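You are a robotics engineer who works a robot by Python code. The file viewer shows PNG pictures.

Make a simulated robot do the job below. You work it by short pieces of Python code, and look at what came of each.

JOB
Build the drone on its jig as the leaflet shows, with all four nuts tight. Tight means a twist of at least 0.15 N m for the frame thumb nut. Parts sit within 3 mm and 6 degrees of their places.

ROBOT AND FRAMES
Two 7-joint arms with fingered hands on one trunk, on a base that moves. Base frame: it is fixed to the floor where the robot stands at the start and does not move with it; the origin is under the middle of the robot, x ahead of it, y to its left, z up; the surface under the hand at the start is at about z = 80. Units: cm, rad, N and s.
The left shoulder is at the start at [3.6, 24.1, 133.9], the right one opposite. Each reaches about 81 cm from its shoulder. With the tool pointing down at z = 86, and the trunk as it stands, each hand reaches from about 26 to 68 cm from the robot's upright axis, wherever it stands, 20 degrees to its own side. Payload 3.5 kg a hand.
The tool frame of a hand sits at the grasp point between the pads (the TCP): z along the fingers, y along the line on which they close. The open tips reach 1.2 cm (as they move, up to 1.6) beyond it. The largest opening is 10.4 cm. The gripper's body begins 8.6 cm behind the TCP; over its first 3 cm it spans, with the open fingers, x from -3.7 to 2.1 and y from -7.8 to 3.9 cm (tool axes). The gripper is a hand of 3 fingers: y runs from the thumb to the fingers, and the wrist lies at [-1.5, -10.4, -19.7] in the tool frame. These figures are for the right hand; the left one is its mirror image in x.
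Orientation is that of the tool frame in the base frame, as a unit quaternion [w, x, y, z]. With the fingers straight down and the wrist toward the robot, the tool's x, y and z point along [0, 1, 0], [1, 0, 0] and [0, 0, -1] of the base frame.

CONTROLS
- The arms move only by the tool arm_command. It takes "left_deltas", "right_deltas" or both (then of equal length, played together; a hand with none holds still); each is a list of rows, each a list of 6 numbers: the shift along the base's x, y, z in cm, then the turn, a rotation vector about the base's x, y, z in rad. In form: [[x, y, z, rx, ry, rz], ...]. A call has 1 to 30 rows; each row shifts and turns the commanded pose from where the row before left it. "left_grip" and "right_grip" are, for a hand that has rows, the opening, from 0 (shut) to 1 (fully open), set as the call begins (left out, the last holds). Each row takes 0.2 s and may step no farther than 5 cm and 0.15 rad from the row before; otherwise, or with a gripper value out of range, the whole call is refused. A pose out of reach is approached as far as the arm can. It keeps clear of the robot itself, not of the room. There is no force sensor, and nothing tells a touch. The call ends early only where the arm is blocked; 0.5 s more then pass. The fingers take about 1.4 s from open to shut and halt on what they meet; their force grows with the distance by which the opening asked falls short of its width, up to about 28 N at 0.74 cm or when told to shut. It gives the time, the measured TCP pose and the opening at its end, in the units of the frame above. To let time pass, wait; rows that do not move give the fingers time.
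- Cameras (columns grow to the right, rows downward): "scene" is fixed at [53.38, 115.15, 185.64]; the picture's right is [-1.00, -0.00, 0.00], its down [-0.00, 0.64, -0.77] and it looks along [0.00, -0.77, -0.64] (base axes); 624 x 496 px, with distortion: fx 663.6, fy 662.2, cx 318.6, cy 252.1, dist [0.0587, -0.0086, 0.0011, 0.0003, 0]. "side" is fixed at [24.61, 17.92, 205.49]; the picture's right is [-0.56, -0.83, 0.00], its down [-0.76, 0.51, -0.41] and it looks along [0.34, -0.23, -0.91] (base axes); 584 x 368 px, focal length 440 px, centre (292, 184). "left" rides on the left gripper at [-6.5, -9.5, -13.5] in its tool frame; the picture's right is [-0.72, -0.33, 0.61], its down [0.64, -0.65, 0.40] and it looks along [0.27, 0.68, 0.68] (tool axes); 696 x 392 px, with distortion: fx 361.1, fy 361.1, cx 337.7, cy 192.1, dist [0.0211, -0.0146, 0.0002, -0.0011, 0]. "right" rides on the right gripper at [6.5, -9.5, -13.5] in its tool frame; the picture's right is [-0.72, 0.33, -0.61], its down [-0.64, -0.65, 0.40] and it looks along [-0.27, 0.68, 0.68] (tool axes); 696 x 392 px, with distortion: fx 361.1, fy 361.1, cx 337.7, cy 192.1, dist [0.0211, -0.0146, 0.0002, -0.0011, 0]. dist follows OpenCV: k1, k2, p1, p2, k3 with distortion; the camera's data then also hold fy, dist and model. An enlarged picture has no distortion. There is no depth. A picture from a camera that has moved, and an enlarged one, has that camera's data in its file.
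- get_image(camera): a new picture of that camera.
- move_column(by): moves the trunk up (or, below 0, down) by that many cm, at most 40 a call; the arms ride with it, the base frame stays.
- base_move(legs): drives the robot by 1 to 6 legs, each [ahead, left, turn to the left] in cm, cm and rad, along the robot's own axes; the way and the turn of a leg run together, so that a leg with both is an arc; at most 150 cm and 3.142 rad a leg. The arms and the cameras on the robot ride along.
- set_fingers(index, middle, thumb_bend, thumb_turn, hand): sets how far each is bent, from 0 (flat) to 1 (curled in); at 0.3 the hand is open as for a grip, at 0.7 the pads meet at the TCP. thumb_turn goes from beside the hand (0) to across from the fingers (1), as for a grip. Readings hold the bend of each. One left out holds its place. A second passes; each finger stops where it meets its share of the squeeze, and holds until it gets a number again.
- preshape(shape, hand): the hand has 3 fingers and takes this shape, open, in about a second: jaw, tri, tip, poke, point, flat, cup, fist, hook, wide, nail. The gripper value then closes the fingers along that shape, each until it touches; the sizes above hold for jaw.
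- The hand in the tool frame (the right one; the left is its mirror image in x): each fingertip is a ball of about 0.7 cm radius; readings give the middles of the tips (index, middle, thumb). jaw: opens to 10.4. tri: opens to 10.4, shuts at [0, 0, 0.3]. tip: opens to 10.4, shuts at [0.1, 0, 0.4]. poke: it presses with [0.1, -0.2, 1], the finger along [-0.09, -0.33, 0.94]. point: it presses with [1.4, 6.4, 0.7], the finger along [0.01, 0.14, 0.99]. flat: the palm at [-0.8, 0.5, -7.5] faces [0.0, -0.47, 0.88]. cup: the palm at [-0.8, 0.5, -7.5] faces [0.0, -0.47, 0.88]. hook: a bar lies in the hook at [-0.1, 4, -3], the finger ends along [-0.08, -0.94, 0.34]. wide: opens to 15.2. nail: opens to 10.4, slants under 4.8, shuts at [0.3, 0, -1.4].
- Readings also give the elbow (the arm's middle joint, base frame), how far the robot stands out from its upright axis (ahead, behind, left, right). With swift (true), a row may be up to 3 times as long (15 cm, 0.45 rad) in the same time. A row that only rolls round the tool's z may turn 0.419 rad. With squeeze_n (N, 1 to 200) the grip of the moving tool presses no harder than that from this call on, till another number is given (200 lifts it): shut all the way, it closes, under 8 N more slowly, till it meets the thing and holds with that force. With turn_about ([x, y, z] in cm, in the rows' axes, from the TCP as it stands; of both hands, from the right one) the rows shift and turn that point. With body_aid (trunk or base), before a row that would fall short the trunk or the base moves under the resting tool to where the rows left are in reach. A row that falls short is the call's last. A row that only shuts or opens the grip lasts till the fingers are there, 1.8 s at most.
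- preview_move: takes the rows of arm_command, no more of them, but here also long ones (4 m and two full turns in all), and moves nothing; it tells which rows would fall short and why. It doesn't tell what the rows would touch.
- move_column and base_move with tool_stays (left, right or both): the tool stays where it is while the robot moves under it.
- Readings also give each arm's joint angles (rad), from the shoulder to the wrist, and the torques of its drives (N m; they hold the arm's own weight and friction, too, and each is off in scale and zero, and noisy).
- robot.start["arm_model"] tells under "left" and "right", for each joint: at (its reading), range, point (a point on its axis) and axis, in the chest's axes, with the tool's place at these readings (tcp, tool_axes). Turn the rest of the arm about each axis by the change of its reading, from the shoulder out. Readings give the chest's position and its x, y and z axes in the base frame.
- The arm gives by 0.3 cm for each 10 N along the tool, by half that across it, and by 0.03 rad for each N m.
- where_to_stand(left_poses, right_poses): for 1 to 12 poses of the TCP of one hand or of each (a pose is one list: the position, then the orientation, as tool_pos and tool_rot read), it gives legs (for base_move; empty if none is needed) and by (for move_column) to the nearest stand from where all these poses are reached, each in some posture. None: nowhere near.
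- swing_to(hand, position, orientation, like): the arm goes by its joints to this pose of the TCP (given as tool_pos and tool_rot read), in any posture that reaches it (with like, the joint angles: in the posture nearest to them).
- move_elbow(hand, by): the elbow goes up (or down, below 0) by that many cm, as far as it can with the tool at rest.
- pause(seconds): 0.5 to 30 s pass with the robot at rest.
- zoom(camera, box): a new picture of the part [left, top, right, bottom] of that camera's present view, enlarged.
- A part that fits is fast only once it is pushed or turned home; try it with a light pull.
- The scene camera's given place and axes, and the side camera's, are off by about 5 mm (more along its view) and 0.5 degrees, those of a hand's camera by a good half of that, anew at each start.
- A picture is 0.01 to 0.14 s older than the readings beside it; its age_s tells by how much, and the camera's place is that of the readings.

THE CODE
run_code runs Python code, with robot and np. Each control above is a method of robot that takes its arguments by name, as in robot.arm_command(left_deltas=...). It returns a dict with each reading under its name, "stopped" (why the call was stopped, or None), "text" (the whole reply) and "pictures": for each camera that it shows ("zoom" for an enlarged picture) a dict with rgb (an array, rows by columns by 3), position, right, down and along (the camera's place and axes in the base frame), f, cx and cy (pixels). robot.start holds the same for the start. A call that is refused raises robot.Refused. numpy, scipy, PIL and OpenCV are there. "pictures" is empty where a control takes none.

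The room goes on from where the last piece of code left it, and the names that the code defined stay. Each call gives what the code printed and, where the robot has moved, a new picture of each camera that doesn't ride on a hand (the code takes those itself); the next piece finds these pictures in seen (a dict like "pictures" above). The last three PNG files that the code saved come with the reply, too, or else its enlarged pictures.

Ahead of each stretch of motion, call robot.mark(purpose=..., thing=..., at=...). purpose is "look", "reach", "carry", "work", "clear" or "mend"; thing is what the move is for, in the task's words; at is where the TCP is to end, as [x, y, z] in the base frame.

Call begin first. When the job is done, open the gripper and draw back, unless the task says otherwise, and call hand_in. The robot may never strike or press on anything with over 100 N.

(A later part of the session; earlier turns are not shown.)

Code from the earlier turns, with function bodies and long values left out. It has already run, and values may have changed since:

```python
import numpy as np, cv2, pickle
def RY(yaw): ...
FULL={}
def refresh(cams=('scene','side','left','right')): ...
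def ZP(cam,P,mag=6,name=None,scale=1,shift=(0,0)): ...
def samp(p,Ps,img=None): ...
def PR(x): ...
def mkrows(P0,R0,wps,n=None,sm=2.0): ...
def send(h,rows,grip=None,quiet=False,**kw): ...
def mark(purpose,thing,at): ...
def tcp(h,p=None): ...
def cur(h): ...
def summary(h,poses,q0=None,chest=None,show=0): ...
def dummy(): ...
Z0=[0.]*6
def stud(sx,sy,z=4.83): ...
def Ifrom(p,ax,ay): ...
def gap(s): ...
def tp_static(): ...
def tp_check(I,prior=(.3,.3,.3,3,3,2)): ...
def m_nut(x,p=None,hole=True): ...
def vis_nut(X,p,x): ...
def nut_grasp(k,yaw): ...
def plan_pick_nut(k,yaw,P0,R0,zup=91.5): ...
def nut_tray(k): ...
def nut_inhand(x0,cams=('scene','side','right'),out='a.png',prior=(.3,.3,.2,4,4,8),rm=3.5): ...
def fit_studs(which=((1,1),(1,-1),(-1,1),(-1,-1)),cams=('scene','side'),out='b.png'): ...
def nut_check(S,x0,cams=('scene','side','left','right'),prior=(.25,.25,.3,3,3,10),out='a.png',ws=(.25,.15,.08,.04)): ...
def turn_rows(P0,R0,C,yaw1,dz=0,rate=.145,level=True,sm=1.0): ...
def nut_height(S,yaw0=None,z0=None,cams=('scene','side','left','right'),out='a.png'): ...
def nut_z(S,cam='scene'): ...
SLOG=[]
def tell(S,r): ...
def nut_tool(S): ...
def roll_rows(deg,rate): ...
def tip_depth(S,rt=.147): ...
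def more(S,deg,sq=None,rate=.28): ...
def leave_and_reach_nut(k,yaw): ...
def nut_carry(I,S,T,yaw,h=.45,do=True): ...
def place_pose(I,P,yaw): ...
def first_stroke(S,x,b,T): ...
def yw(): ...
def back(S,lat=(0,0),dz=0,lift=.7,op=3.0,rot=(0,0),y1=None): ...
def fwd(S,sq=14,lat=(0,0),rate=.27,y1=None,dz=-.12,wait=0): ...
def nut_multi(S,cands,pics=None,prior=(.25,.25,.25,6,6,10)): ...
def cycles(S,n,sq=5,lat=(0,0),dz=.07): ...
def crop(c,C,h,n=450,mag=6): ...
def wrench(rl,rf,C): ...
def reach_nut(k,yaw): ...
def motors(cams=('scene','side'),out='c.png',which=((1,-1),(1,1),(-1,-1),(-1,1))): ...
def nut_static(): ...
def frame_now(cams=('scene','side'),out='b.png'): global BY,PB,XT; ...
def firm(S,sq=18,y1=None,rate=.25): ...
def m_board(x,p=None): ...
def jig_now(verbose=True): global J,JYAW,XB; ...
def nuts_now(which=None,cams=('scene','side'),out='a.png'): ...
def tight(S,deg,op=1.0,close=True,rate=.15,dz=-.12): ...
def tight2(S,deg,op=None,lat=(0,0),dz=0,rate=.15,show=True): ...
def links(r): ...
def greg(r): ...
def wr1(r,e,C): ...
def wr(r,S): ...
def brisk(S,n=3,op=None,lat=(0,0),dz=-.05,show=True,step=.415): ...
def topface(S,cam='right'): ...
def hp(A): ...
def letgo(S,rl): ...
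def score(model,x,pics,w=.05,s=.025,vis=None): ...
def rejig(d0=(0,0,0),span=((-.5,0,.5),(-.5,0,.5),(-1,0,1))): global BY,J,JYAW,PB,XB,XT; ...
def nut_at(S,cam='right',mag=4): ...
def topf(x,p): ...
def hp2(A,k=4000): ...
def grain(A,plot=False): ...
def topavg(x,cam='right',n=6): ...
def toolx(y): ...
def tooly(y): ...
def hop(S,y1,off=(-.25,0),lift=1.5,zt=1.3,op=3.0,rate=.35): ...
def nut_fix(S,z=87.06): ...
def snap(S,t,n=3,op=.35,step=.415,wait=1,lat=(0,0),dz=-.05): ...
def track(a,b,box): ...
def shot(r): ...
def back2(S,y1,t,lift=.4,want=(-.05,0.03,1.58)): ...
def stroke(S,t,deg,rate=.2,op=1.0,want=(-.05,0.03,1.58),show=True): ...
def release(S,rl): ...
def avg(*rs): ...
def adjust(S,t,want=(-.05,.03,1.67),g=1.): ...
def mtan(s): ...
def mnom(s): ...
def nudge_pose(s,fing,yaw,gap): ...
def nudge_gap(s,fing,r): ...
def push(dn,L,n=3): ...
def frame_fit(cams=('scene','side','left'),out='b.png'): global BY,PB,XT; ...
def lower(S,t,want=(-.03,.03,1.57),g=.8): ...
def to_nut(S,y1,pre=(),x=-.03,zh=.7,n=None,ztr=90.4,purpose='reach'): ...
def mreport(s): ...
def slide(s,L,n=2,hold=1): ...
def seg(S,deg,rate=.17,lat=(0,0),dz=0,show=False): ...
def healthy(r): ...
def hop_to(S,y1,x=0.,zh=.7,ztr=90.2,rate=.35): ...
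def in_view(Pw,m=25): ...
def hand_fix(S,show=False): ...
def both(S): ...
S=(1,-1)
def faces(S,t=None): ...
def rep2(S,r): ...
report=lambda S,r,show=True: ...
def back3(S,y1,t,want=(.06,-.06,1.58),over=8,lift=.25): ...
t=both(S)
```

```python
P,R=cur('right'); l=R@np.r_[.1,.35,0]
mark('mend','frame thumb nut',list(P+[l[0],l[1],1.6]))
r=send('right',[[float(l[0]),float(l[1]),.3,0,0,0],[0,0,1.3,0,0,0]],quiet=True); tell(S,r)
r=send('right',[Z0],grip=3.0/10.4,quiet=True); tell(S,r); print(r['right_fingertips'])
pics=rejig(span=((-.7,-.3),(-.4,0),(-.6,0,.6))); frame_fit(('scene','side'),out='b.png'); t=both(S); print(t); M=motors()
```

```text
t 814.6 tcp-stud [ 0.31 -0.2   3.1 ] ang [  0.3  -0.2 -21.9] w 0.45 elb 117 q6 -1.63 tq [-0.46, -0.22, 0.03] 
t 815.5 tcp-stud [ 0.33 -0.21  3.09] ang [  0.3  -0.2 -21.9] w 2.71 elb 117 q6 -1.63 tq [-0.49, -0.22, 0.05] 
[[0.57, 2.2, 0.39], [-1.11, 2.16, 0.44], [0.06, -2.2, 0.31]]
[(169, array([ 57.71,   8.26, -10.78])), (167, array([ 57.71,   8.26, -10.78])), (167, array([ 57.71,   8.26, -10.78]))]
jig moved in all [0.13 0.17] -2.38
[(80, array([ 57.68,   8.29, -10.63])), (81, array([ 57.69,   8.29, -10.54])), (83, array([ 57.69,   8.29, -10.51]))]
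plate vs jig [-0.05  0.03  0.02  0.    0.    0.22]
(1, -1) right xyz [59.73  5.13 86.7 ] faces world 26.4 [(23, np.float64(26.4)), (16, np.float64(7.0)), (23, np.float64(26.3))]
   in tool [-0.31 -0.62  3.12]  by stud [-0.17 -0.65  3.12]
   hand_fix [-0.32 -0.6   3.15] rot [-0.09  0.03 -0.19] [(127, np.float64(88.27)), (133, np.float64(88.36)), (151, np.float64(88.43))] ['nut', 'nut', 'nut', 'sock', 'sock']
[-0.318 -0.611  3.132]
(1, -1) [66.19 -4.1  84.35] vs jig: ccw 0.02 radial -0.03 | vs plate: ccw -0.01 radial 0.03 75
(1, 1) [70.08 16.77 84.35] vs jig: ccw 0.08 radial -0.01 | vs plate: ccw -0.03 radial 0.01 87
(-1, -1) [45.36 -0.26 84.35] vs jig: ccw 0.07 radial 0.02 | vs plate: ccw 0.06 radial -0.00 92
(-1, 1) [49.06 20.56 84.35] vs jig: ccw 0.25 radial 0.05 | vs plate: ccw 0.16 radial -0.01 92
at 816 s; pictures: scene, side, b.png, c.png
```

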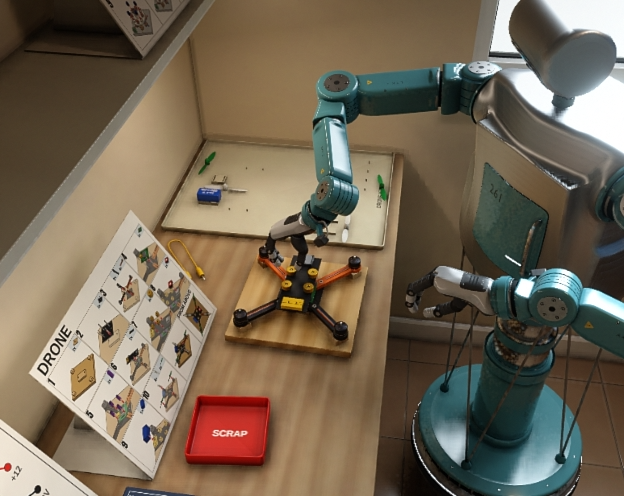

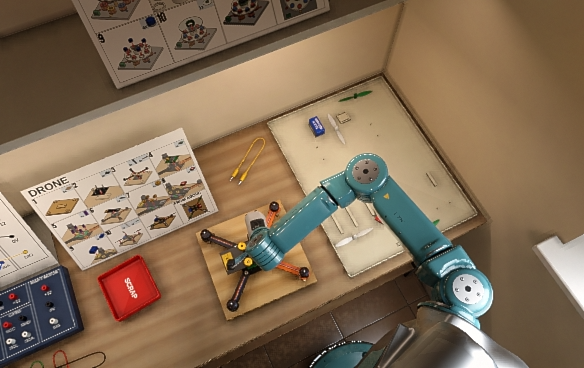

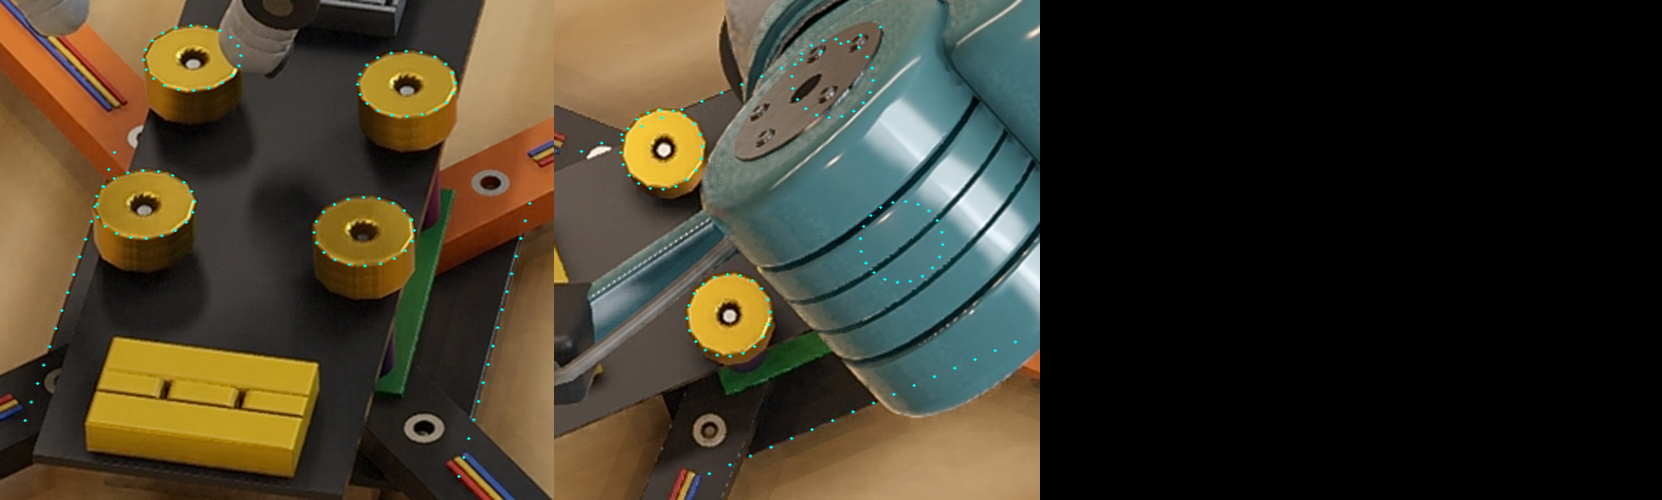

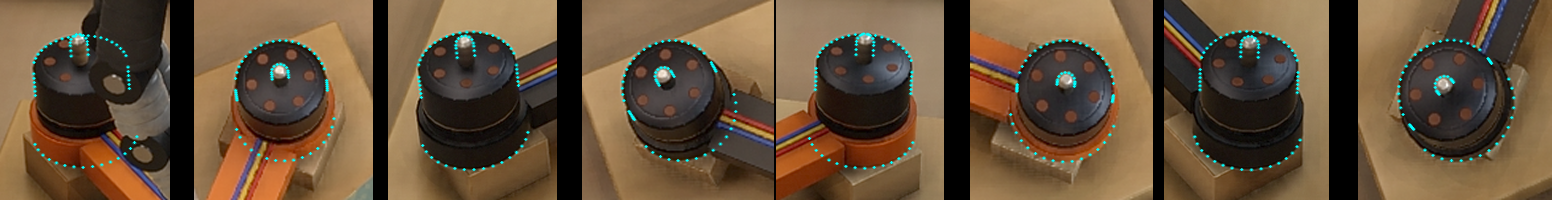

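```python
def lower2(S,t,want=(.04,-.03,1.60),over=8,g=.7):
    P,R=cur('right'); l=R@np.r_[t[0]-want[0],t[1]-want[1],0]*g; dz=want[2]-t[2]; a=-float(np.radians(over))
    r=send('right',[[float(l[0]),float(l[1]),float(dz*.6),0,0,a*.6],[0,0,float(dz*.4),0,0,a*.4]],quiet=True); SLOG.append(('open',S,r)); tell(S,r); wr(r,S); return both(S)
S=(-1,-1)
r=hop_to(S,66,x=0.04); t=both(S); print(t); dummy()
```

```text
t 817.8 tcp-stud [-0.03  0.    2.31] ang [ 0.5  0.2 65.9] w 2.71 elb 121 q6 -0.54 tq [0.01, 0.58, 0.1] 
(-1, -1) right xyz [54.87  6.31 87.05] faces world 23.5 [(33, np.float64(23.5)), (18, np.float64(14.6)), (33, np.float64(23.5))]
   in tool [-0.05 -0.08  2.34]  by stud [-0.04 -0.01  2.34]
   hand_fix [-0.03 -0.11  2.33] rot [-0.22  0.47 -0.64] [(154, np.float64(88.46)), (155, np.float64(88.47)), (147, np.float64(88.54))] ['nut', 'nut', 'nut', 'nut', 'sock', 'sock']
[-0.038 -0.095  2.337]
at 818 s; pictures: scene, side, z.png
```

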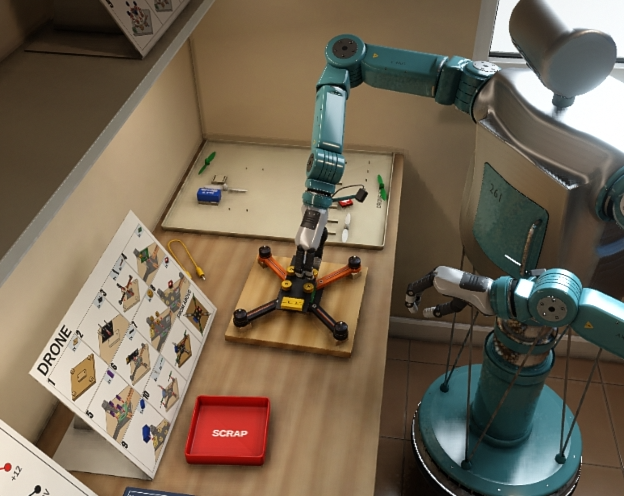

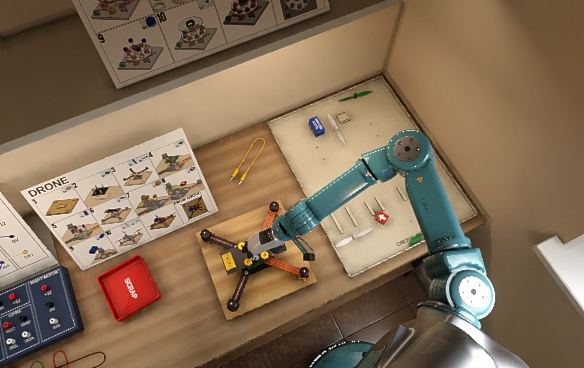

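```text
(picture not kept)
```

```python
t=lower2(S,t,g=.3); print(t); dummy()
```

```text
t 818.5 tcp-stud [0.09 0.11 1.58] ang [ 0.5  0.2 57.7] w 2.71 elb 120 q6 -0.65 tq [-0.29, 0.35, 0.1] 
   Ftool [ 0.  -0.2 -0.3] cw 0.04+-0.06
(-1, -1) right xyz [54.87  6.42 87.08] faces world 23.5 [(34, np.float64(23.7)), (26, np.float64(14.0)), (35, np.float64(23.5))]
   in tool [ 0.04 -0.11  1.62]  by stud [ 0.   -0.15  1.62]
   hand_fix [-0.   -0.05  1.71] rot [-0.1   0.38 -0.4 ] [(180, np.float64(88.37)), (176, np.float64(88.36)), (177, np.float64(88.37))] ['nut', 'nut', 'nut', 'nut', 'sock', 'sock']
[ 0.018 -0.081  1.663]
at 819 s; pictures: scene, side, z.png
```

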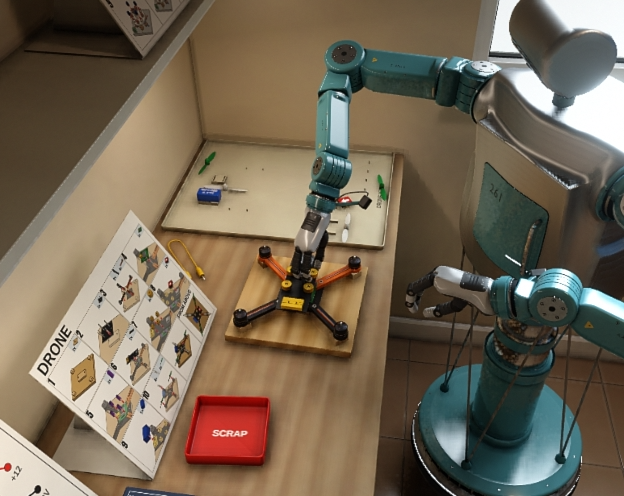

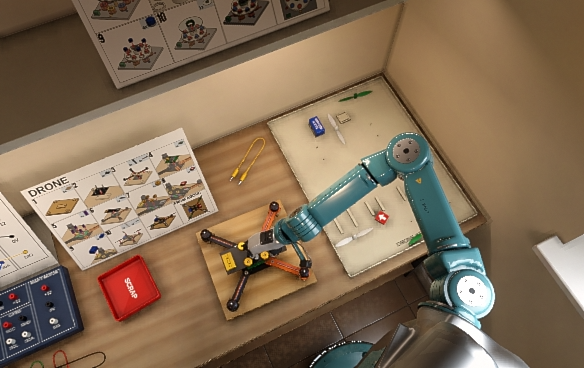

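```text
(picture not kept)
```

```python
mark('work','frame thumb nut',list(cur('right')[0]))
rl=stroke(S,np.array([.02,-.08,1.63]),28,rate=.15,op=.6,want=(.02,-.05,1.59))
```

```text
t 821.2 tcp-stud [-0.06 -0.01  1.46] ang [ 0.6 -0.4 30. ] w 1.03 elb 118 q6 -1.09 tq [-0.36, -0.25, 0.08] 
   tips [[0.67, 1.3, 0.38], [-1.17, 1.06, 0.36], [-0.22, -1.54, 0.32]]
   Ftool [-1.5 -1.2 -1. ] cw 0.10+-0.06
   hand_fix [-0.19  0.1   1.62] rot [-0.4  -0.13 -0.45] [(182, np.float64(88.17)), (191, np.float64(88.18)), (193, np.float64(88.33))] ['nut', 'nut', 'nut', 'nut', 'sock', 'sock']
   faces 22.5 [(18, np.float64(22.5)), (17, np.float64(23.5)), (17, np.float64(23.1)), (19, np.float64(22.5))]
at 821 s; pictures: scene, side, a.png
```

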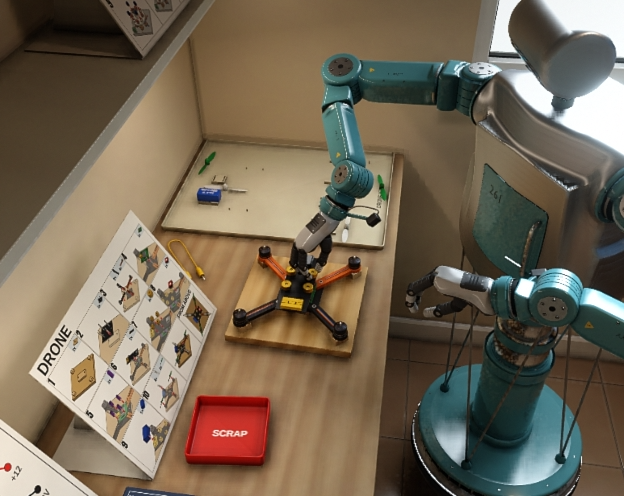

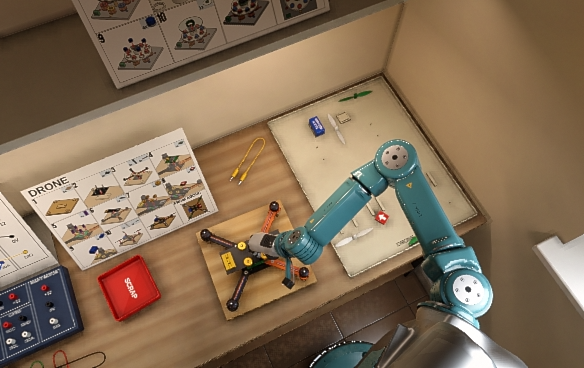

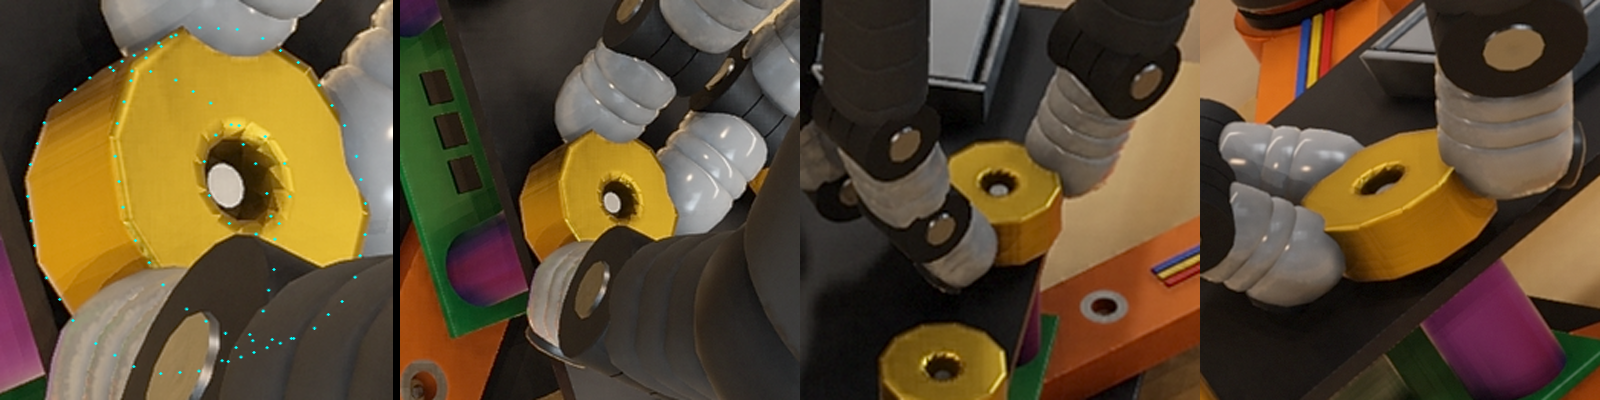

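```python
mark('mend','frame thumb nut',list(cur('right')[0]))
r=send('right',[[0,0,.1,0,0,0]],grip=3.0/10.4,quiet=True); SLOG.append(('open',S,r)); tell(S,r); wrench(rl,r,np.r_[stud(*S)[:2],88.3]); t=both(S); print(t); dummy()
```

```text
t 821.9 tcp-stud [0.06 0.07 1.59] ang [ 0.4 -0.4 30. ] w 1.33 elb 118 q6 -1.09 tq [-0.61, -0.04, 0.03] 
dtau [ 0.43  1.32 -0.92 -0.02  0.25 -0.21  0.05] F [-0.7 -1.9  0.6] twist cw 0.108 +- 0.073 res [ 1.3  1.4 -1.3 -0.1  0.2  1.   0.1]
(-1, -1) right xyz [54.86  6.38 87.15] faces world 23.2 [(37, np.float64(23.2)), (26, np.float64(16.2)), (37, np.float64(23.1))]
   in tool [-0.07 -0.06  1.62]  by stud [-0.05 -0.1   1.62]
   hand_fix [-0.11  0.    1.71] rot [-0.08 -0.13 -0.52] [(205, np.float64(88.37)), (204, np.float64(88.37)), (204, np.float64(88.37))] ['nut', 'nut', 'nut', 'nut', 'sock', 'sock']
[-0.09  -0.027  1.665]
at 822 s; pictures: scene, side, z.png
```

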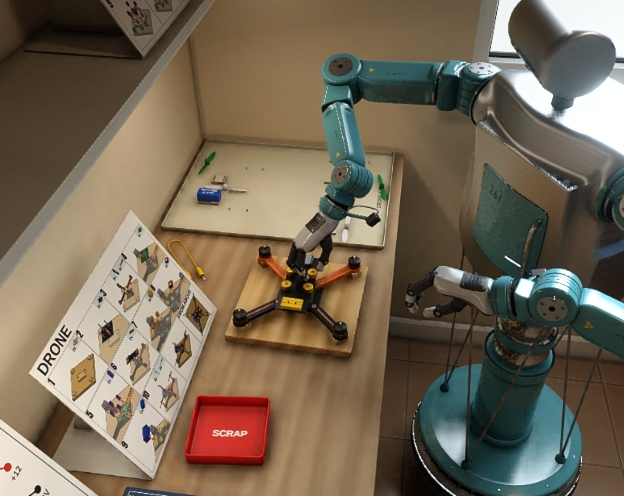

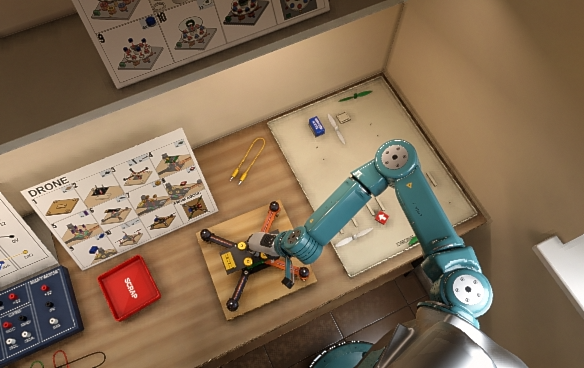

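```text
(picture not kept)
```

```python
mark('work','frame thumb nut',list(cur('right')[0]))
rl=stroke(S,np.array([-.08,-.03,1.62]),22,rate=.15,op=.6,want=(.02,-.05,1.63))
```

```text
t 824.2 tcp-stud [-0.04  0.03  1.51] ang [ 0.6 -0.1  8.3] w 1.34 elb 117 q6 -1.41 tq [-1.26, -0.73, 0.13] 
   tips [[0.94, 1.35, 0.3], [-1.2, 1.23, 0.19], [-0.48, -1.33, 0.15]]
   Ftool [-1.3  4.  -1.6] cw 0.09+-0.06
   hand_fix [-0.11  0.23  1.66] rot [-0.03 -0.19 -0.04] [(208, np.float64(88.34)), (205, np.float64(88.36)), (207, np.float64(88.36))] ['nut', 'nut', 'nut', 'nut', 'sock', 'sock']
   faces 23.4 [(26, np.float64(23.4)), (19, np.float64(3.1)), (25, np.float64(22.7)), (25, np.float64(22.9))]
at 824 s; pictures: scene, side, a.png
```

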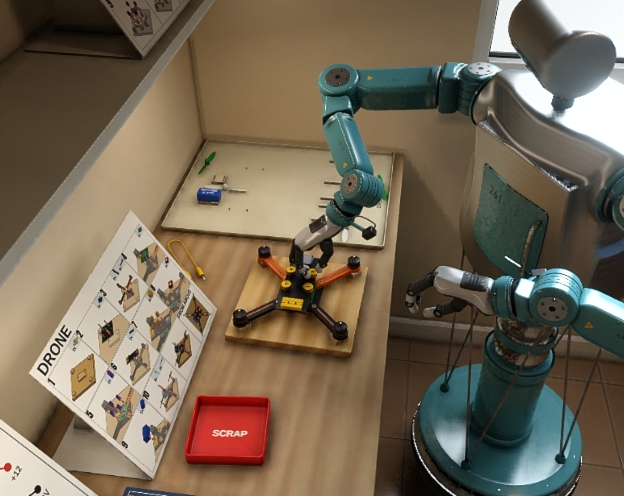

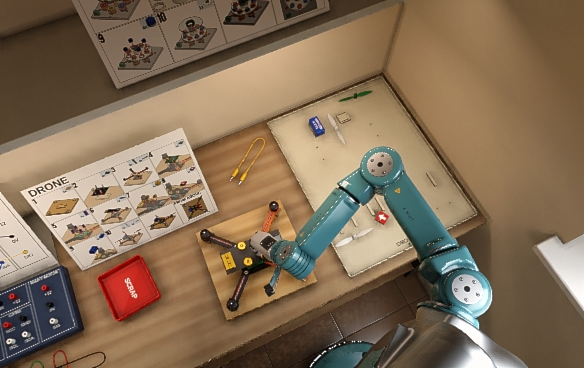

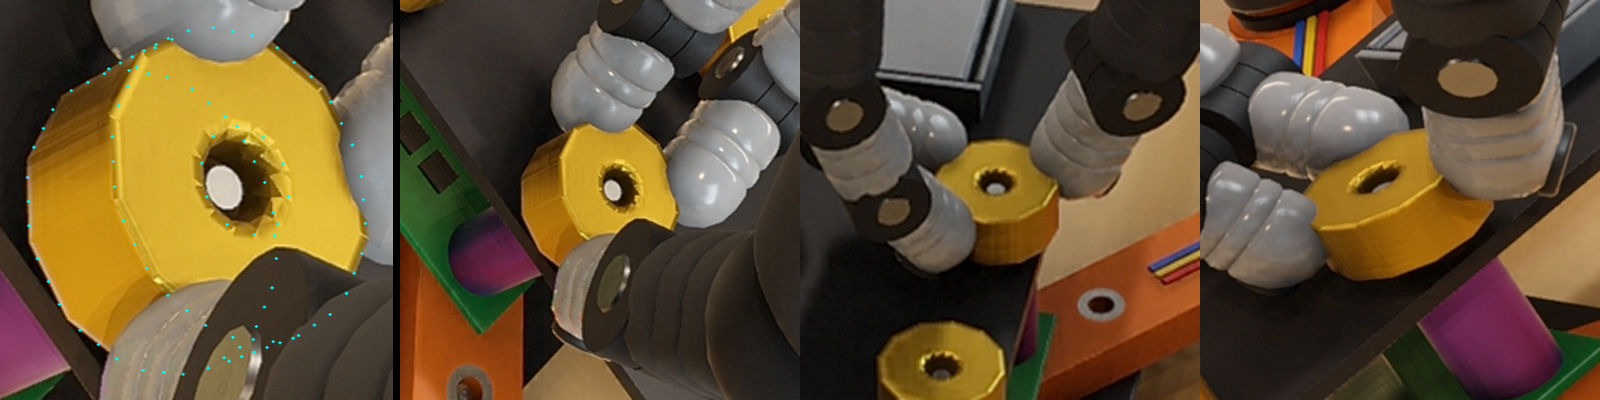

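```python
rl=seg(S,14,rate=.15,lat=(-.05,0))
```

```text
t 825.4 tcp-stud [-0.07 -0.29  1.56] ang [ 0.2 -0.1 -5.8] w 1.38 elb 116 q6 -1.59 tq [-1.73, 0.04, 0.34] 
   tips [[0.22, 1.53, 0.49], [-1.13, 0.85, 0.04], [0.44, -1.38, 0.19]]
   Ftool [ 3.6  4.4 -1. ] cw 0.08+-0.06
   hand_fix [0.23 0.19 1.7 ] rot [-0.15 -0.25 -0.14] [(185, np.float64(88.35)), (185, np.float64(88.35)), (184, np.float64(88.35))] ['nut', 'nut', 'nut', 'nut', 'sock', 'sock']
   faces 6.3 [(22, np.float64(5.6)), (20, np.float64(5.9)), (22, np.float64(6.3)), (18, np.float64(3.4))]
at 825 s; pictures: scene, side, a.png
```

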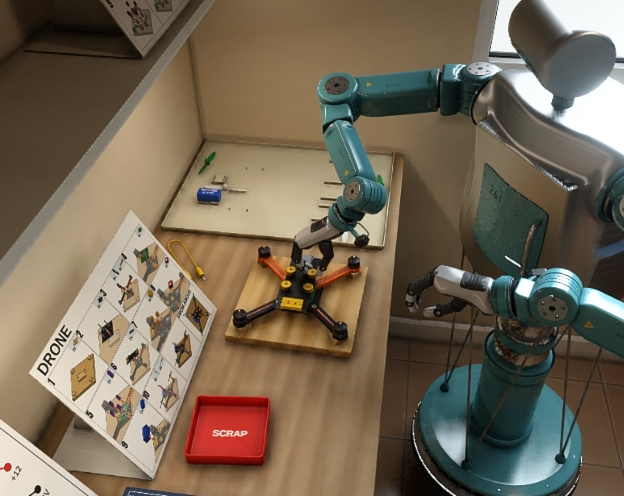

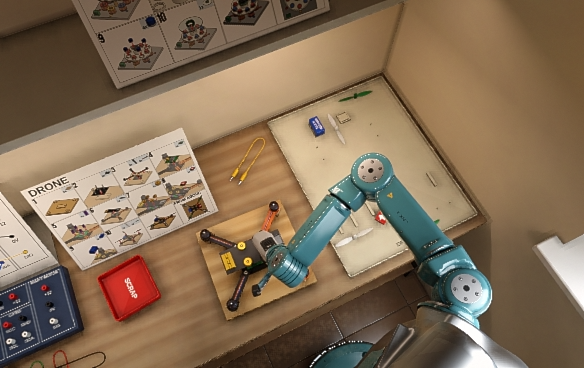

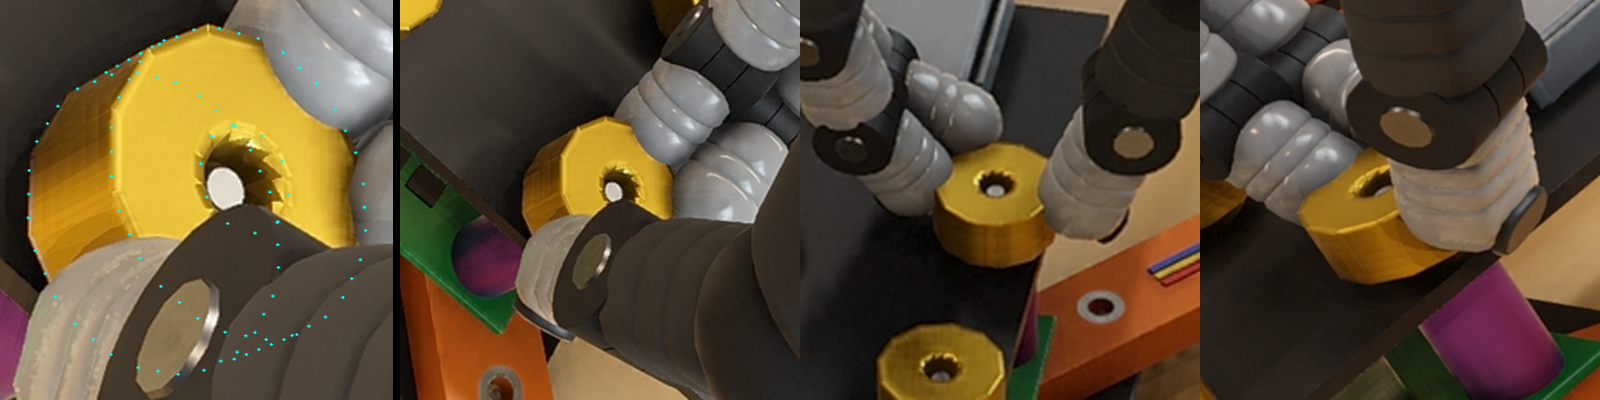

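```python
print(rl['text'])
print([k for k in rl.keys()])
ks=[k for k in rl.keys() if k.startswith('right') and ('finger' in k or 'bend' in k) and k!='right_fingertips']
for kind,s_,r_ in SLOG[-34:]:
    print(kind[:2],'%2d%2d'%s_,'t%6.1f'%r_['time_s'],'w%.2f'%r_['right_width'],[r_[k] for k in ks],np.array(r_['right_fingertips']).ravel().tolist())
dummy()
```

```text
time_s: 825.4
left_tool_pos: [36.03, 35.46, 106.49]
left_tool_rot: [0.242, 0.789, 0.547, 0.136]
left_width: 1.19
left_shape: jaw
left_bend: [0.66, 0.66, 0.65, 1.0]
left_fingertips: [[-0.57, 1.12, 0.44], [1.1, 1.24, 0.36], [-0.02, -1.34, 0.38]]
left_joint angles: [0.654, 1.276, -0.506, 2.379, 1.225, -0.581, 0.255]
left_joint torques: [7.25, 6.72, 6.09, 0.86, 0.15, 0.83, 0.04]
left_elbow: [-6.68, 55.3, 112.5]
right_tool_pos: [54.77, 6.31, 88.76]
right_tool_rot: [0.0, 0.742, 0.67, 0.0]
right_width: 1.38
right_shape: jaw
right_bend: [0.63, 0.71, 0.64, 0.99]
right_fingertips: [[0.22, 1.53, 0.49], [-1.13, 0.85, 0.04], [0.44, -1.38, 0.19]]
right_joint angles: [1.578, 0.637, -1.817, 2.009, 0.744, -1.593, 2.019]
right_joint torques: [14.04, 0.7, 6.85, -0.61, -1.73, 0.04, 0.34]
right_elbow: [48.87, -20.63, 115.9]
right joints allow a turn about the tool's z of: [1.396, -1.396]
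trunk travel left (down, up): [-29.5, 45.9]
robot x, y, heading: [2.86, 1.63, 0.432]
stands out: [53.4, 24.0, 59.8, 46.4]
chest position: [7.1, 3.58, 119.98]
chest axes: [[0.8999, 0.4156, -0.1319], [-0.4192, 0.9079, 0.0002], [0.1199, 0.0551, 0.9913]]
['stopped', 'text', 'time_s', 'left_tool_pos', 'left_tool_rot', 'left_width', 'left_shape', 'left_bend', 'left_fingertips', 'left_joint angles', 'left_joint torques', 'left_elbow', 'right_tool_pos', 'right_tool_rot', 'right_width', 'right_shape', 'right_bend', 'right_fingertips', 'right_joint angles', 'right_joint torques', 'right_elbow', "right joints allow a turn about the tool's z of", 'trunk travel left (down, up)', 'robot x, y, heading', 'stands out', 'chest position', 'chest axes', 'pictures']
sh  1 1 t 756.8 w1.43 [[0.64, 0.68, 0.65, 1.0]] [0.51, 1.48, 0.41, -1.02, 1.29, 0.22, -0.17, -1.47, 0.33]
sh  1 1 t 758.1 w0.93 [[0.71, 0.66, 0.73, 0.98]] [0.68, 0.73, 0.25, -1.06, 1.19, 0.38, 0.95, -0.03, -0.08]
sh  1 1 t 765.6 w1.50 [[0.65, 0.69, 0.63, 1.0]] [0.63, 1.58, 0.37, -1.14, 0.95, 0.17, -0.35, -1.42, 0.18]
sh  1 1 t 766.9 w1.45 [[0.64, 0.69, 0.63, 1.0]] [0.67, 1.51, 0.45, -1.14, 0.95, 0.17, -0.11, -1.47, 0.24]
sh  1 1 t 768.1 w1.46 [[0.65, 0.71, 0.63, 1.0]] [0.47, 1.36, 0.31, -1.1, 0.58, 0.1, 0.09, -1.51, 0.25]
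sh  1 1 t 769.2 w1.52 [[0.64, 0.71, 0.63, 1.0]] [0.6, 1.51, 0.31, -1.1, 0.83, 0.11, 0.02, -1.48, 0.22]
sh  1 1 t 770.4 w1.50 [[0.64, 0.7, 0.63, 1.0]] [0.5, 1.5, 0.39, -0.98, 0.81, -0.03, 0.22, -1.44, 0.19]
op  1 1 t 772.2 w3.13 [[0.58, 0.59, 0.58, 1.0]] [0.56, 2.23, 0.38, -1.1, 2.18, 0.3, 0.15, -2.31, 0.31]
sh  1-1 t 779.2 w1.66 [[0.66, 0.68, 0.63, 1.0]] [0.87, 1.36, 0.34, -1.12, 1.24, 0.24, -0.08, -1.39, 0.09]
sh  1-1 t 781.0 w1.67 [[0.66, 0.68, 0.63, 1.0]] [0.71, 1.42, 0.32, -1.12, 1.24, 0.24, -0.24, -1.4, 0.24]
op  1-1 t 782.4 w3.03 [[0.59, 0.59, 0.58, 1.0]] [0.62, 2.22, 0.39, -1.11, 2.18, 0.35, -0.05, -2.31, 0.31]
op  1-1 t 784.9 w3.03 [[0.59, 0.59, 0.58, 1.0]] [0.62, 2.22, 0.39, -1.09, 2.23, 0.41, -0.05, -2.31, 0.31]
sh  1-1 t 787.4 w1.36 [[0.65, 0.71, 0.64, 1.0]] [0.51, 1.4, 0.42, -1.09, 0.82, 0.09, -0.38, -1.31, 0.2]
sh  1-1 t 788.8 w1.35 [[0.64, 0.71, 0.65, 1.0]] [0.49, 1.5, 0.39, -1.09, 0.82, 0.09, -0.38, -1.31, 0.2]
op  1-1 t 790.1 w2.92 [[0.59, 0.59, 0.59, 1.0]] [0.56, 2.16, 0.45, -1.1, 2.12, 0.48, -0.08, -2.27, 0.28]
op  1-1 t 791.7 w2.96 [[0.59, 0.58, 0.59, 1.0]] [0.56, 2.16, 0.45, -1.11, 2.19, 0.41, -0.08, -2.27, 0.28]
sh  1-1 t 794.7 w1.55 [[0.7, 0.65, 0.65, 0.99]] [0.62, 1.02, 0.25, -1.18, 1.44, 0.33, 0.49, -1.08, 0.11]
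op  1-1 t 796.2 w3.06 [[0.59, 0.59, 0.58, 1.0]] [0.64, 2.29, 0.34, -1.1, 2.19, 0.27, -0.03, -2.32, 0.37]
op  1-1 t 797.6 w3.05 [[0.59, 0.59, 0.58, 1.0]] [0.64, 2.29, 0.34, -1.1, 2.19, 0.27, -0.03, -2.32, 0.37]
sh  1-1 t 800.9 w1.43 [[0.64, 0.7, 0.64, 1.0]] [0.61, 1.51, 0.44, -1.03, 0.85, 0.26, -0.17, -1.43, 0.26]
sh  1-1 t 802.1 w1.30 [[0.66, 0.7, 0.65, 1.0]] [0.51, 1.31, 0.46, -0.98, 0.91, 0.12, -0.15, -1.19, 0.18]
op  1-1 t 803.4 w3.18 [[0.59, 0.59, 0.57, 1.0]] [0.6, 2.2, 0.35, -1.07, 2.16, 0.35, 0.06, -2.38, 0.31]
op  1-1 t 805.3 w2.91 [[0.59, 0.59, 0.6, 1.0]] [0.6, 2.2, 0.35, -0.94, 2.16, 0.2, -0.08, -2.17, 0.29]
sh  1-1 t 807.1 w1.39 [[0.65, 0.68, 0.64, 1.0]] [0.68, 1.39, 0.4, -1.11, 1.16, 0.29, -0.27, -1.53, 0.2]
sh  1-1 t 808.3 w1.32 [[0.64, 0.7, 0.65, 1.0]] [0.6, 1.49, 0.36, -1.11, 0.86, 0.16, -0.17, -1.46, 0.32]
op  1-1 t 809.6 w2.96 [[0.59, 0.59, 0.58, 1.0]] [0.59, 2.12, 0.45, -1.08, 2.1, 0.38, 0.0, -2.37, 0.33]
sh  1-1 t 811.3 w1.46 [[0.66, 0.69, 0.64, 1.0]] [0.8, 1.33, 0.39, -1.05, 1.15, 0.2, -0.51, -1.25, 0.19]
sh  1-1 t 812.4 w1.43 [[0.65, 0.69, 0.64, 1.0]] [0.67, 1.5, 0.45, -1.11, 1.12, 0.06, -0.38, -1.34, 0.31]
sh  1-1 t 813.5 w1.13 [[0.71, 0.71, 0.75, 0.97]] [0.41, 0.73, 0.12, -1.02, 0.76, 0.03, 1.22, 0.6, -0.51]
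op -1-1 t 818.5 w2.71 [[0.58, 0.58, 0.6, 1.0]] [0.57, 2.2, 0.39, -1.11, 2.16, 0.44, -0.05, -2.34, 0.29]
sh -1-1 t 821.2 w1.03 [[0.65, 0.67, 0.65, 1.0]] [0.67, 1.3, 0.38, -1.17, 1.06, 0.36, -0.22, -1.54, 0.32]
op -1-1 t 821.9 w1.33 [[0.63, 0.65, 0.65, 1.0]] [0.8, 1.55, 0.47, -1.23, 1.28, 0.37, -0.17, -1.8, 0.26]
sh -1-1 t 824.2 w1.34 [[0.66, 0.68, 0.64, 1.0]] [0.94, 1.35, 0.3, -1.2, 1.23, 0.19, -0.48, -1.33, 0.15]
sh -1-1 t 825.4 w1.38 [[0.63, 0.71, 0.64, 0.99]] [0.22, 1.53, 0.49, -1.13, 0.85, 0.04, 0.44, -1.38, 0.19]
at 825 s; pictures: z.png
```

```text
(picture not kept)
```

```python
mark('clear','frame thumb nut',list(cur('right')[0]))
t=release(S,rl); t=both(S); x,p=faces(S,t)
def topimg(x,p,n=300):
    P,R=PR(x); s=np.linspace(-1.1,1.1,n); X,Y=np.meshgrid(s,-s); g=p['rgb'].astype(np.float32)[...,:2].mean(2)
    return samp(p,P+[0,0,1.4]+X[...,None]*np.array([1,0,0.])+Y[...,None]*np.array([0,1,0.]),g)
p6=ZP('right',x[:3]+[0,0,1.4],6); im=topimg(x,p6)
hp=im-cv2.GaussianBlur(im,(0,0),12); v=np.clip(128+cv2.GaussianBlur(hp,(0,0),1.5)*25,0,255).astype(np.uint8)
from PIL import Image
Image.fromarray(np.hstack([np.clip(im,0,255).astype(np.uint8),v])).resize((1200,600)).save('a.png')
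TEX={(S,0):(im,x)}
```

```text
dtau [ 2.02  0.54  1.55 -1.54 -1.2   0.24  0.32] F [5.2 3.2 0.3] twist cw 0.134 +- 0.074 res [-0.   0.7  0.3  0.   0.1  0.3 -0. ]
   Ftool [-0.2 -0.4 -0.6] cw -0.05+-0.06
(-1, -1) right xyz [54.94  6.34 87.1 ] faces world 6.7 [(35, np.float64(6.5)), (36, np.float64(6.7)), (20, np.float64(15.3))]
   in tool [ 0.03 -0.01  1.73]  by stud [ 0.08 -0.09  1.73]
(-1, -1) right xyz [54.94  6.33 87.1 ] faces world 6.5 [(36, np.float64(6.5)), (36, np.float64(6.6)), (20, np.float64(14.6))]
   in tool [ 0.03 -0.01  1.73]  by stud [ 0.08 -0.09  1.73]
   hand_fix [0.02 0.02 1.82] rot [-0.21 -0.28 -0.16] [(193, np.float64(88.36)), (194, np.float64(88.37)), (192, np.float64(88.39))] ['nut', 'nut', 'nut', 'nut', 'sock', 'sock']
   faces 6.1 [(36, np.float64(6.0)), (36, np.float64(6.3)), (36, np.float64(6.1)), (21, np.float64(29.6))]
at 827 s; pictures: scene, side, a.png
```

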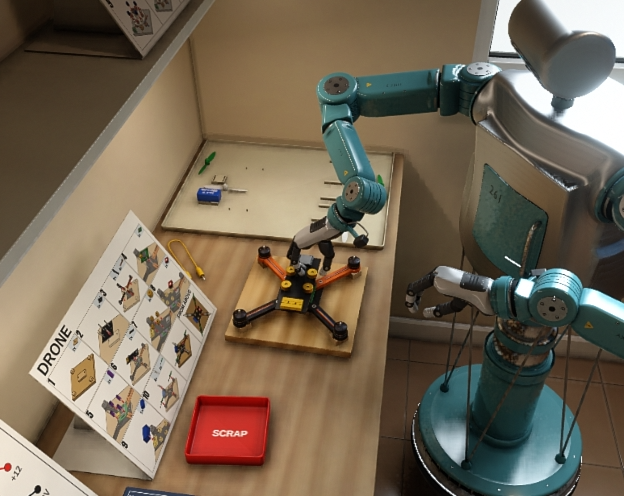

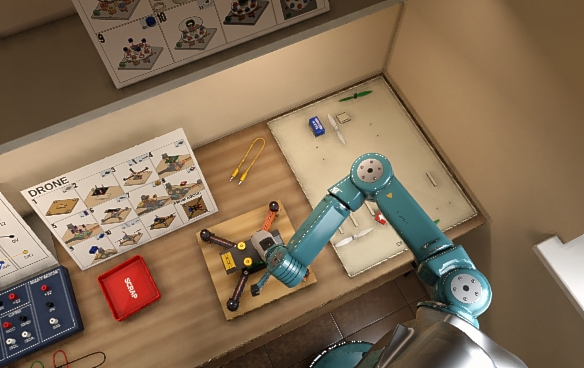

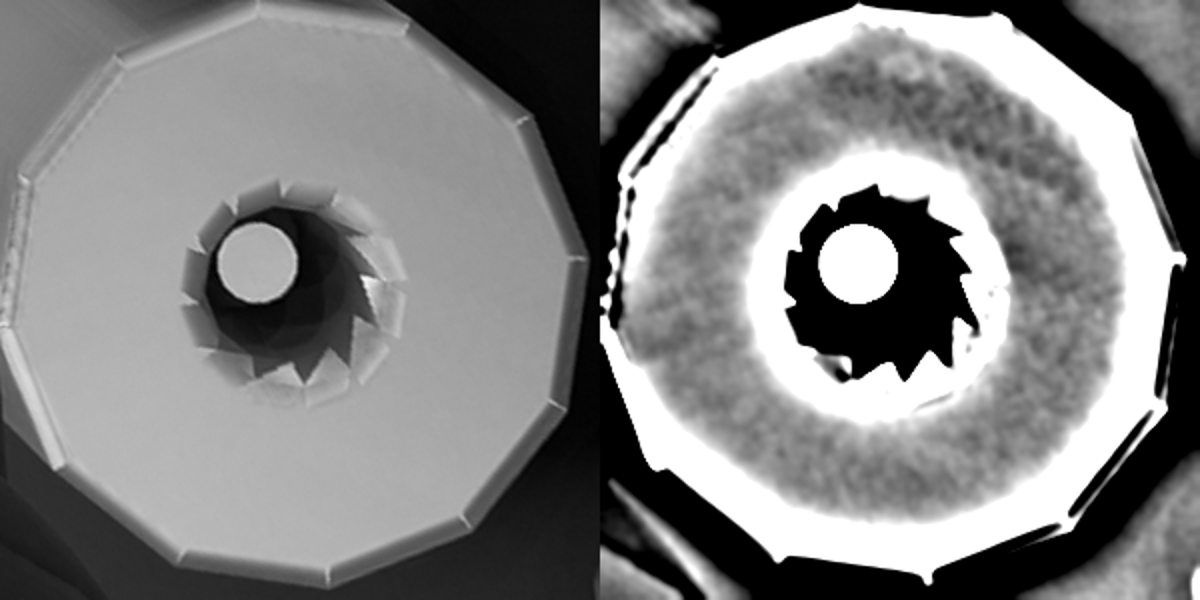

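```python
pics=rejig(span=((-.1,.1),(-.1,.1),(-.3,.3))); frame_fit(('scene','side'),out=None); M=motors()
s=(-1,1); tg=mtan(s); ym=np.degrees(np.arctan2(-tg[1],-tg[0])); print(tg,ym)
P,R=cur('right'); Pm=np.r_[M[s][:2],85.9]-(-.1)*toolx(ym)
wps=[(np.r_[P[:2],90.6],R),(np.r_[Pm[:2],90.2],RY(ym)),(np.r_[Pm[:2],87.6],RY(ym))]
rows,poses=mkrows(P,R,wps,None,1.0); print(len(rows),np.array([p for p,_ in poses]).round(1).tolist()); sm_=summary('right',poses)
```

```text
[(170, array([ 57.71,   8.26, -10.76])), (170, array([ 57.71,   8.26, -10.76])), (170, array([ 57.71,   8.26, -10.76]))]
jig moved in all [0.13 0.16] -2.36
[(71, array([ 57.78,   8.33, -10.67])), (73, array([ 57.78,   8.33, -10.7 ])), (75, array([ 57.78,   8.34, -10.57]))]
plate vs jig [0.05 0.08 0.02 0.   0.   0.15]
(1, -1) [66.32 -4.02 84.35] vs jig: ccw 0.18 radial -0.02 | vs plate: ccw 0.05 radial 0.02 83
(1, 1) [70.16 16.86 84.35] vs jig: ccw 0.11 radial 0.11 | vs plate: ccw 0.03 radial 0.02 90
(-1, -1) [45.49 -0.22 84.34] vs jig: ccw 0.11 radial -0.10 | vs plate: ccw 0.11 radial -0.02 72
(-1, 1) [49.14 20.6  84.35] vs jig: ccw 0.15 radial 0.04 | vs plate: ccw 0.20 radial -0.00 86
[-0.826 -0.563  0.   ] 34.282033002740825
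8 [[54.8, 6.6, 90.1], [53.9, 8.8, 90.5], [52.9, 11.3, 90.5], [51.9, 13.7, 90.4], [50.9, 16.2, 90.3], [49.9, 18.6, 90.3], [49.1, 20.5, 89.3], [49.1, 20.7, 87.6]]
minElbZ 115 roomElb 29.3 roomWr 21.3 chest 20.4 jm [1.3 0.8 0.7 0.5 2.1 0.4 1. ] err 0.000 maxstep 0.09 end [ 1.58  0.35 -1.84  1.83  0.7  -1.23  1.57] [ 49. -12. 115.]
at 827 s; pictures: c.png
```

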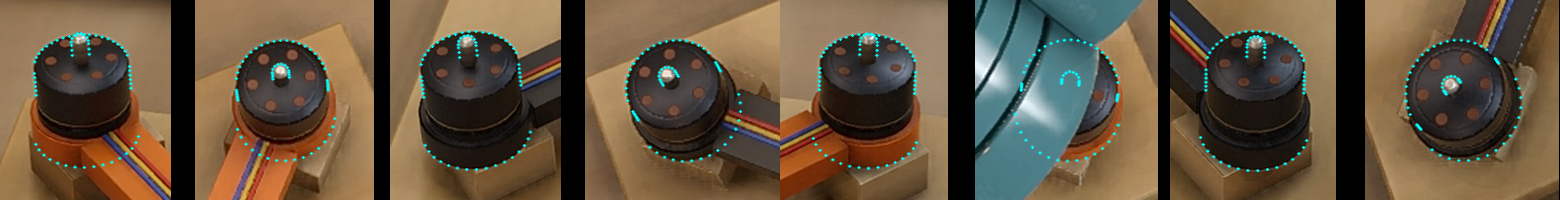

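```python
wps=[(np.r_[P[:2],90.6],R),(np.r_[Pm[:2],90.2],RY(ym)),(Pm,RY(ym))]
rows,poses=mkrows(P,R,wps,10,1.0); print(np.array([p for p,_ in poses]).round(1).tolist())
mark('reach','rear arm',list(Pm))
r=send('right',rows,grip=4.3/10.4,quiet=True); print(r['right_tool_pos'],r['right_width'],r['stopped'])
refresh(); M=motors(cams=('scene','side','right'),which=(s,)); T=tcp('right',FULL['right']); print(T[1].T@(np.r_[M[s][:2],85.9]-T[0]))
```

```text
[[54.9, 6.5, 90.1], [54.2, 8.2, 90.5], [53.4, 10.2, 90.5], [52.5, 12.2, 90.4], [51.7, 14.3, 90.4], [50.9, 16.3, 90.3], [50.0, 18.3, 90.3], [49.3, 20.2, 90.0], [49.1, 20.7, 87.5], [49.1, 20.7, 85.9]]
[49.18, 20.71, 85.76] 4.2 None
(-1, 1) [49.14 20.6  84.35] vs jig: ccw 0.15 radial 0.05 | vs plate: ccw 0.20 radial 0.01 79
[-0.124  0.078 -0.167]
at 829 s; pictures: scene, side, c.png
```

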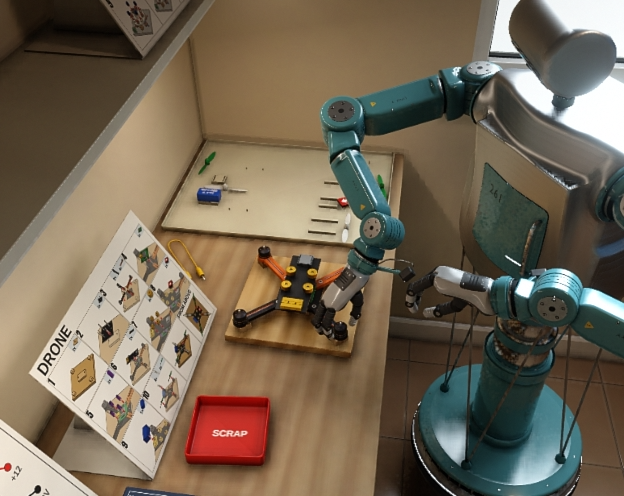

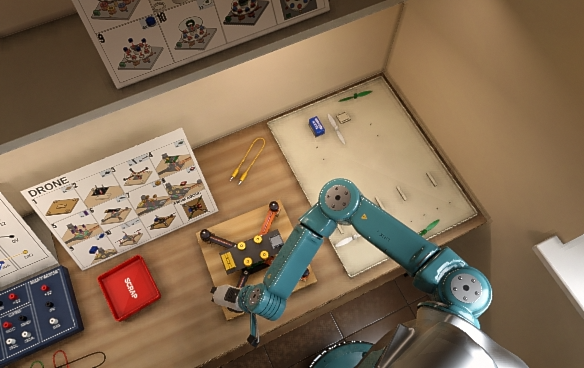

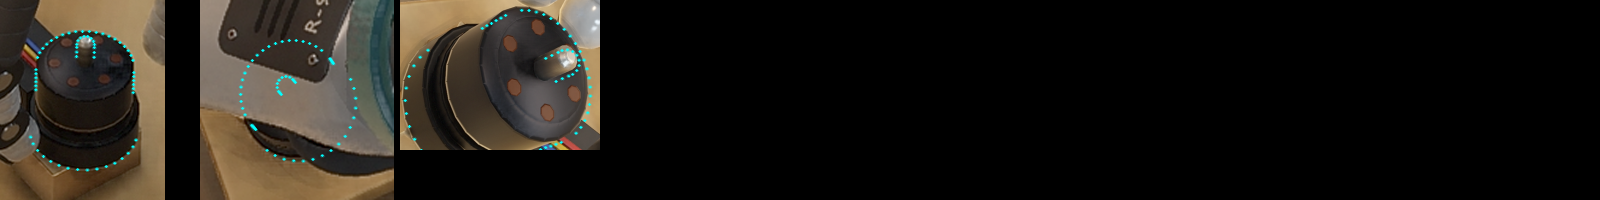

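```python
mark('work','rear arm',list(Pm-.25*tg))
r=send('right',[Z0],grip=0,squeeze_n=5,quiet=True); print(r['right_width'])
r=slide(s,-.25); print(r['right_tool_pos'])
frame_fit(('scene','side'),out=None); M=motors(cams=('scene','side'),which=((1,-1),(1,1),(-1,-1))); M=motors(cams=('scene','right'),which=(s,))
```

```text
2.28
[49.31, 20.8, 85.77]
[(79, array([ 57.76,   8.34, -10.98])), (83, array([ 57.77,   8.33, -10.84])), (83, array([ 57.77,   8.33, -10.81]))]
plate vs jig [ 0.03  0.08  0.02  0.    0.   -0.1 ]
(1, -1) [66.22 -4.07 84.35] vs jig: ccw 0.06 radial -0.04 | vs plate: ccw 0.02 radial 0.01 90
(1, 1) [70.2  16.78 84.35] vs jig: ccw 0.03 radial 0.10 | vs plate: ccw 0.01 radial 0.03 92
(-1, -1) [45.38 -0.11 84.48] vs jig: ccw -0.05 radial -0.07 | vs plate: ccw 0.02 radial -0.00 43
(-1, 1) [49.11 20.71 84.37] vs jig: ccw 0.12 radial 0.15 | vs plate: ccw 0.21 radial 0.10 65
at 832 s; pictures: scene, side, c.png
```

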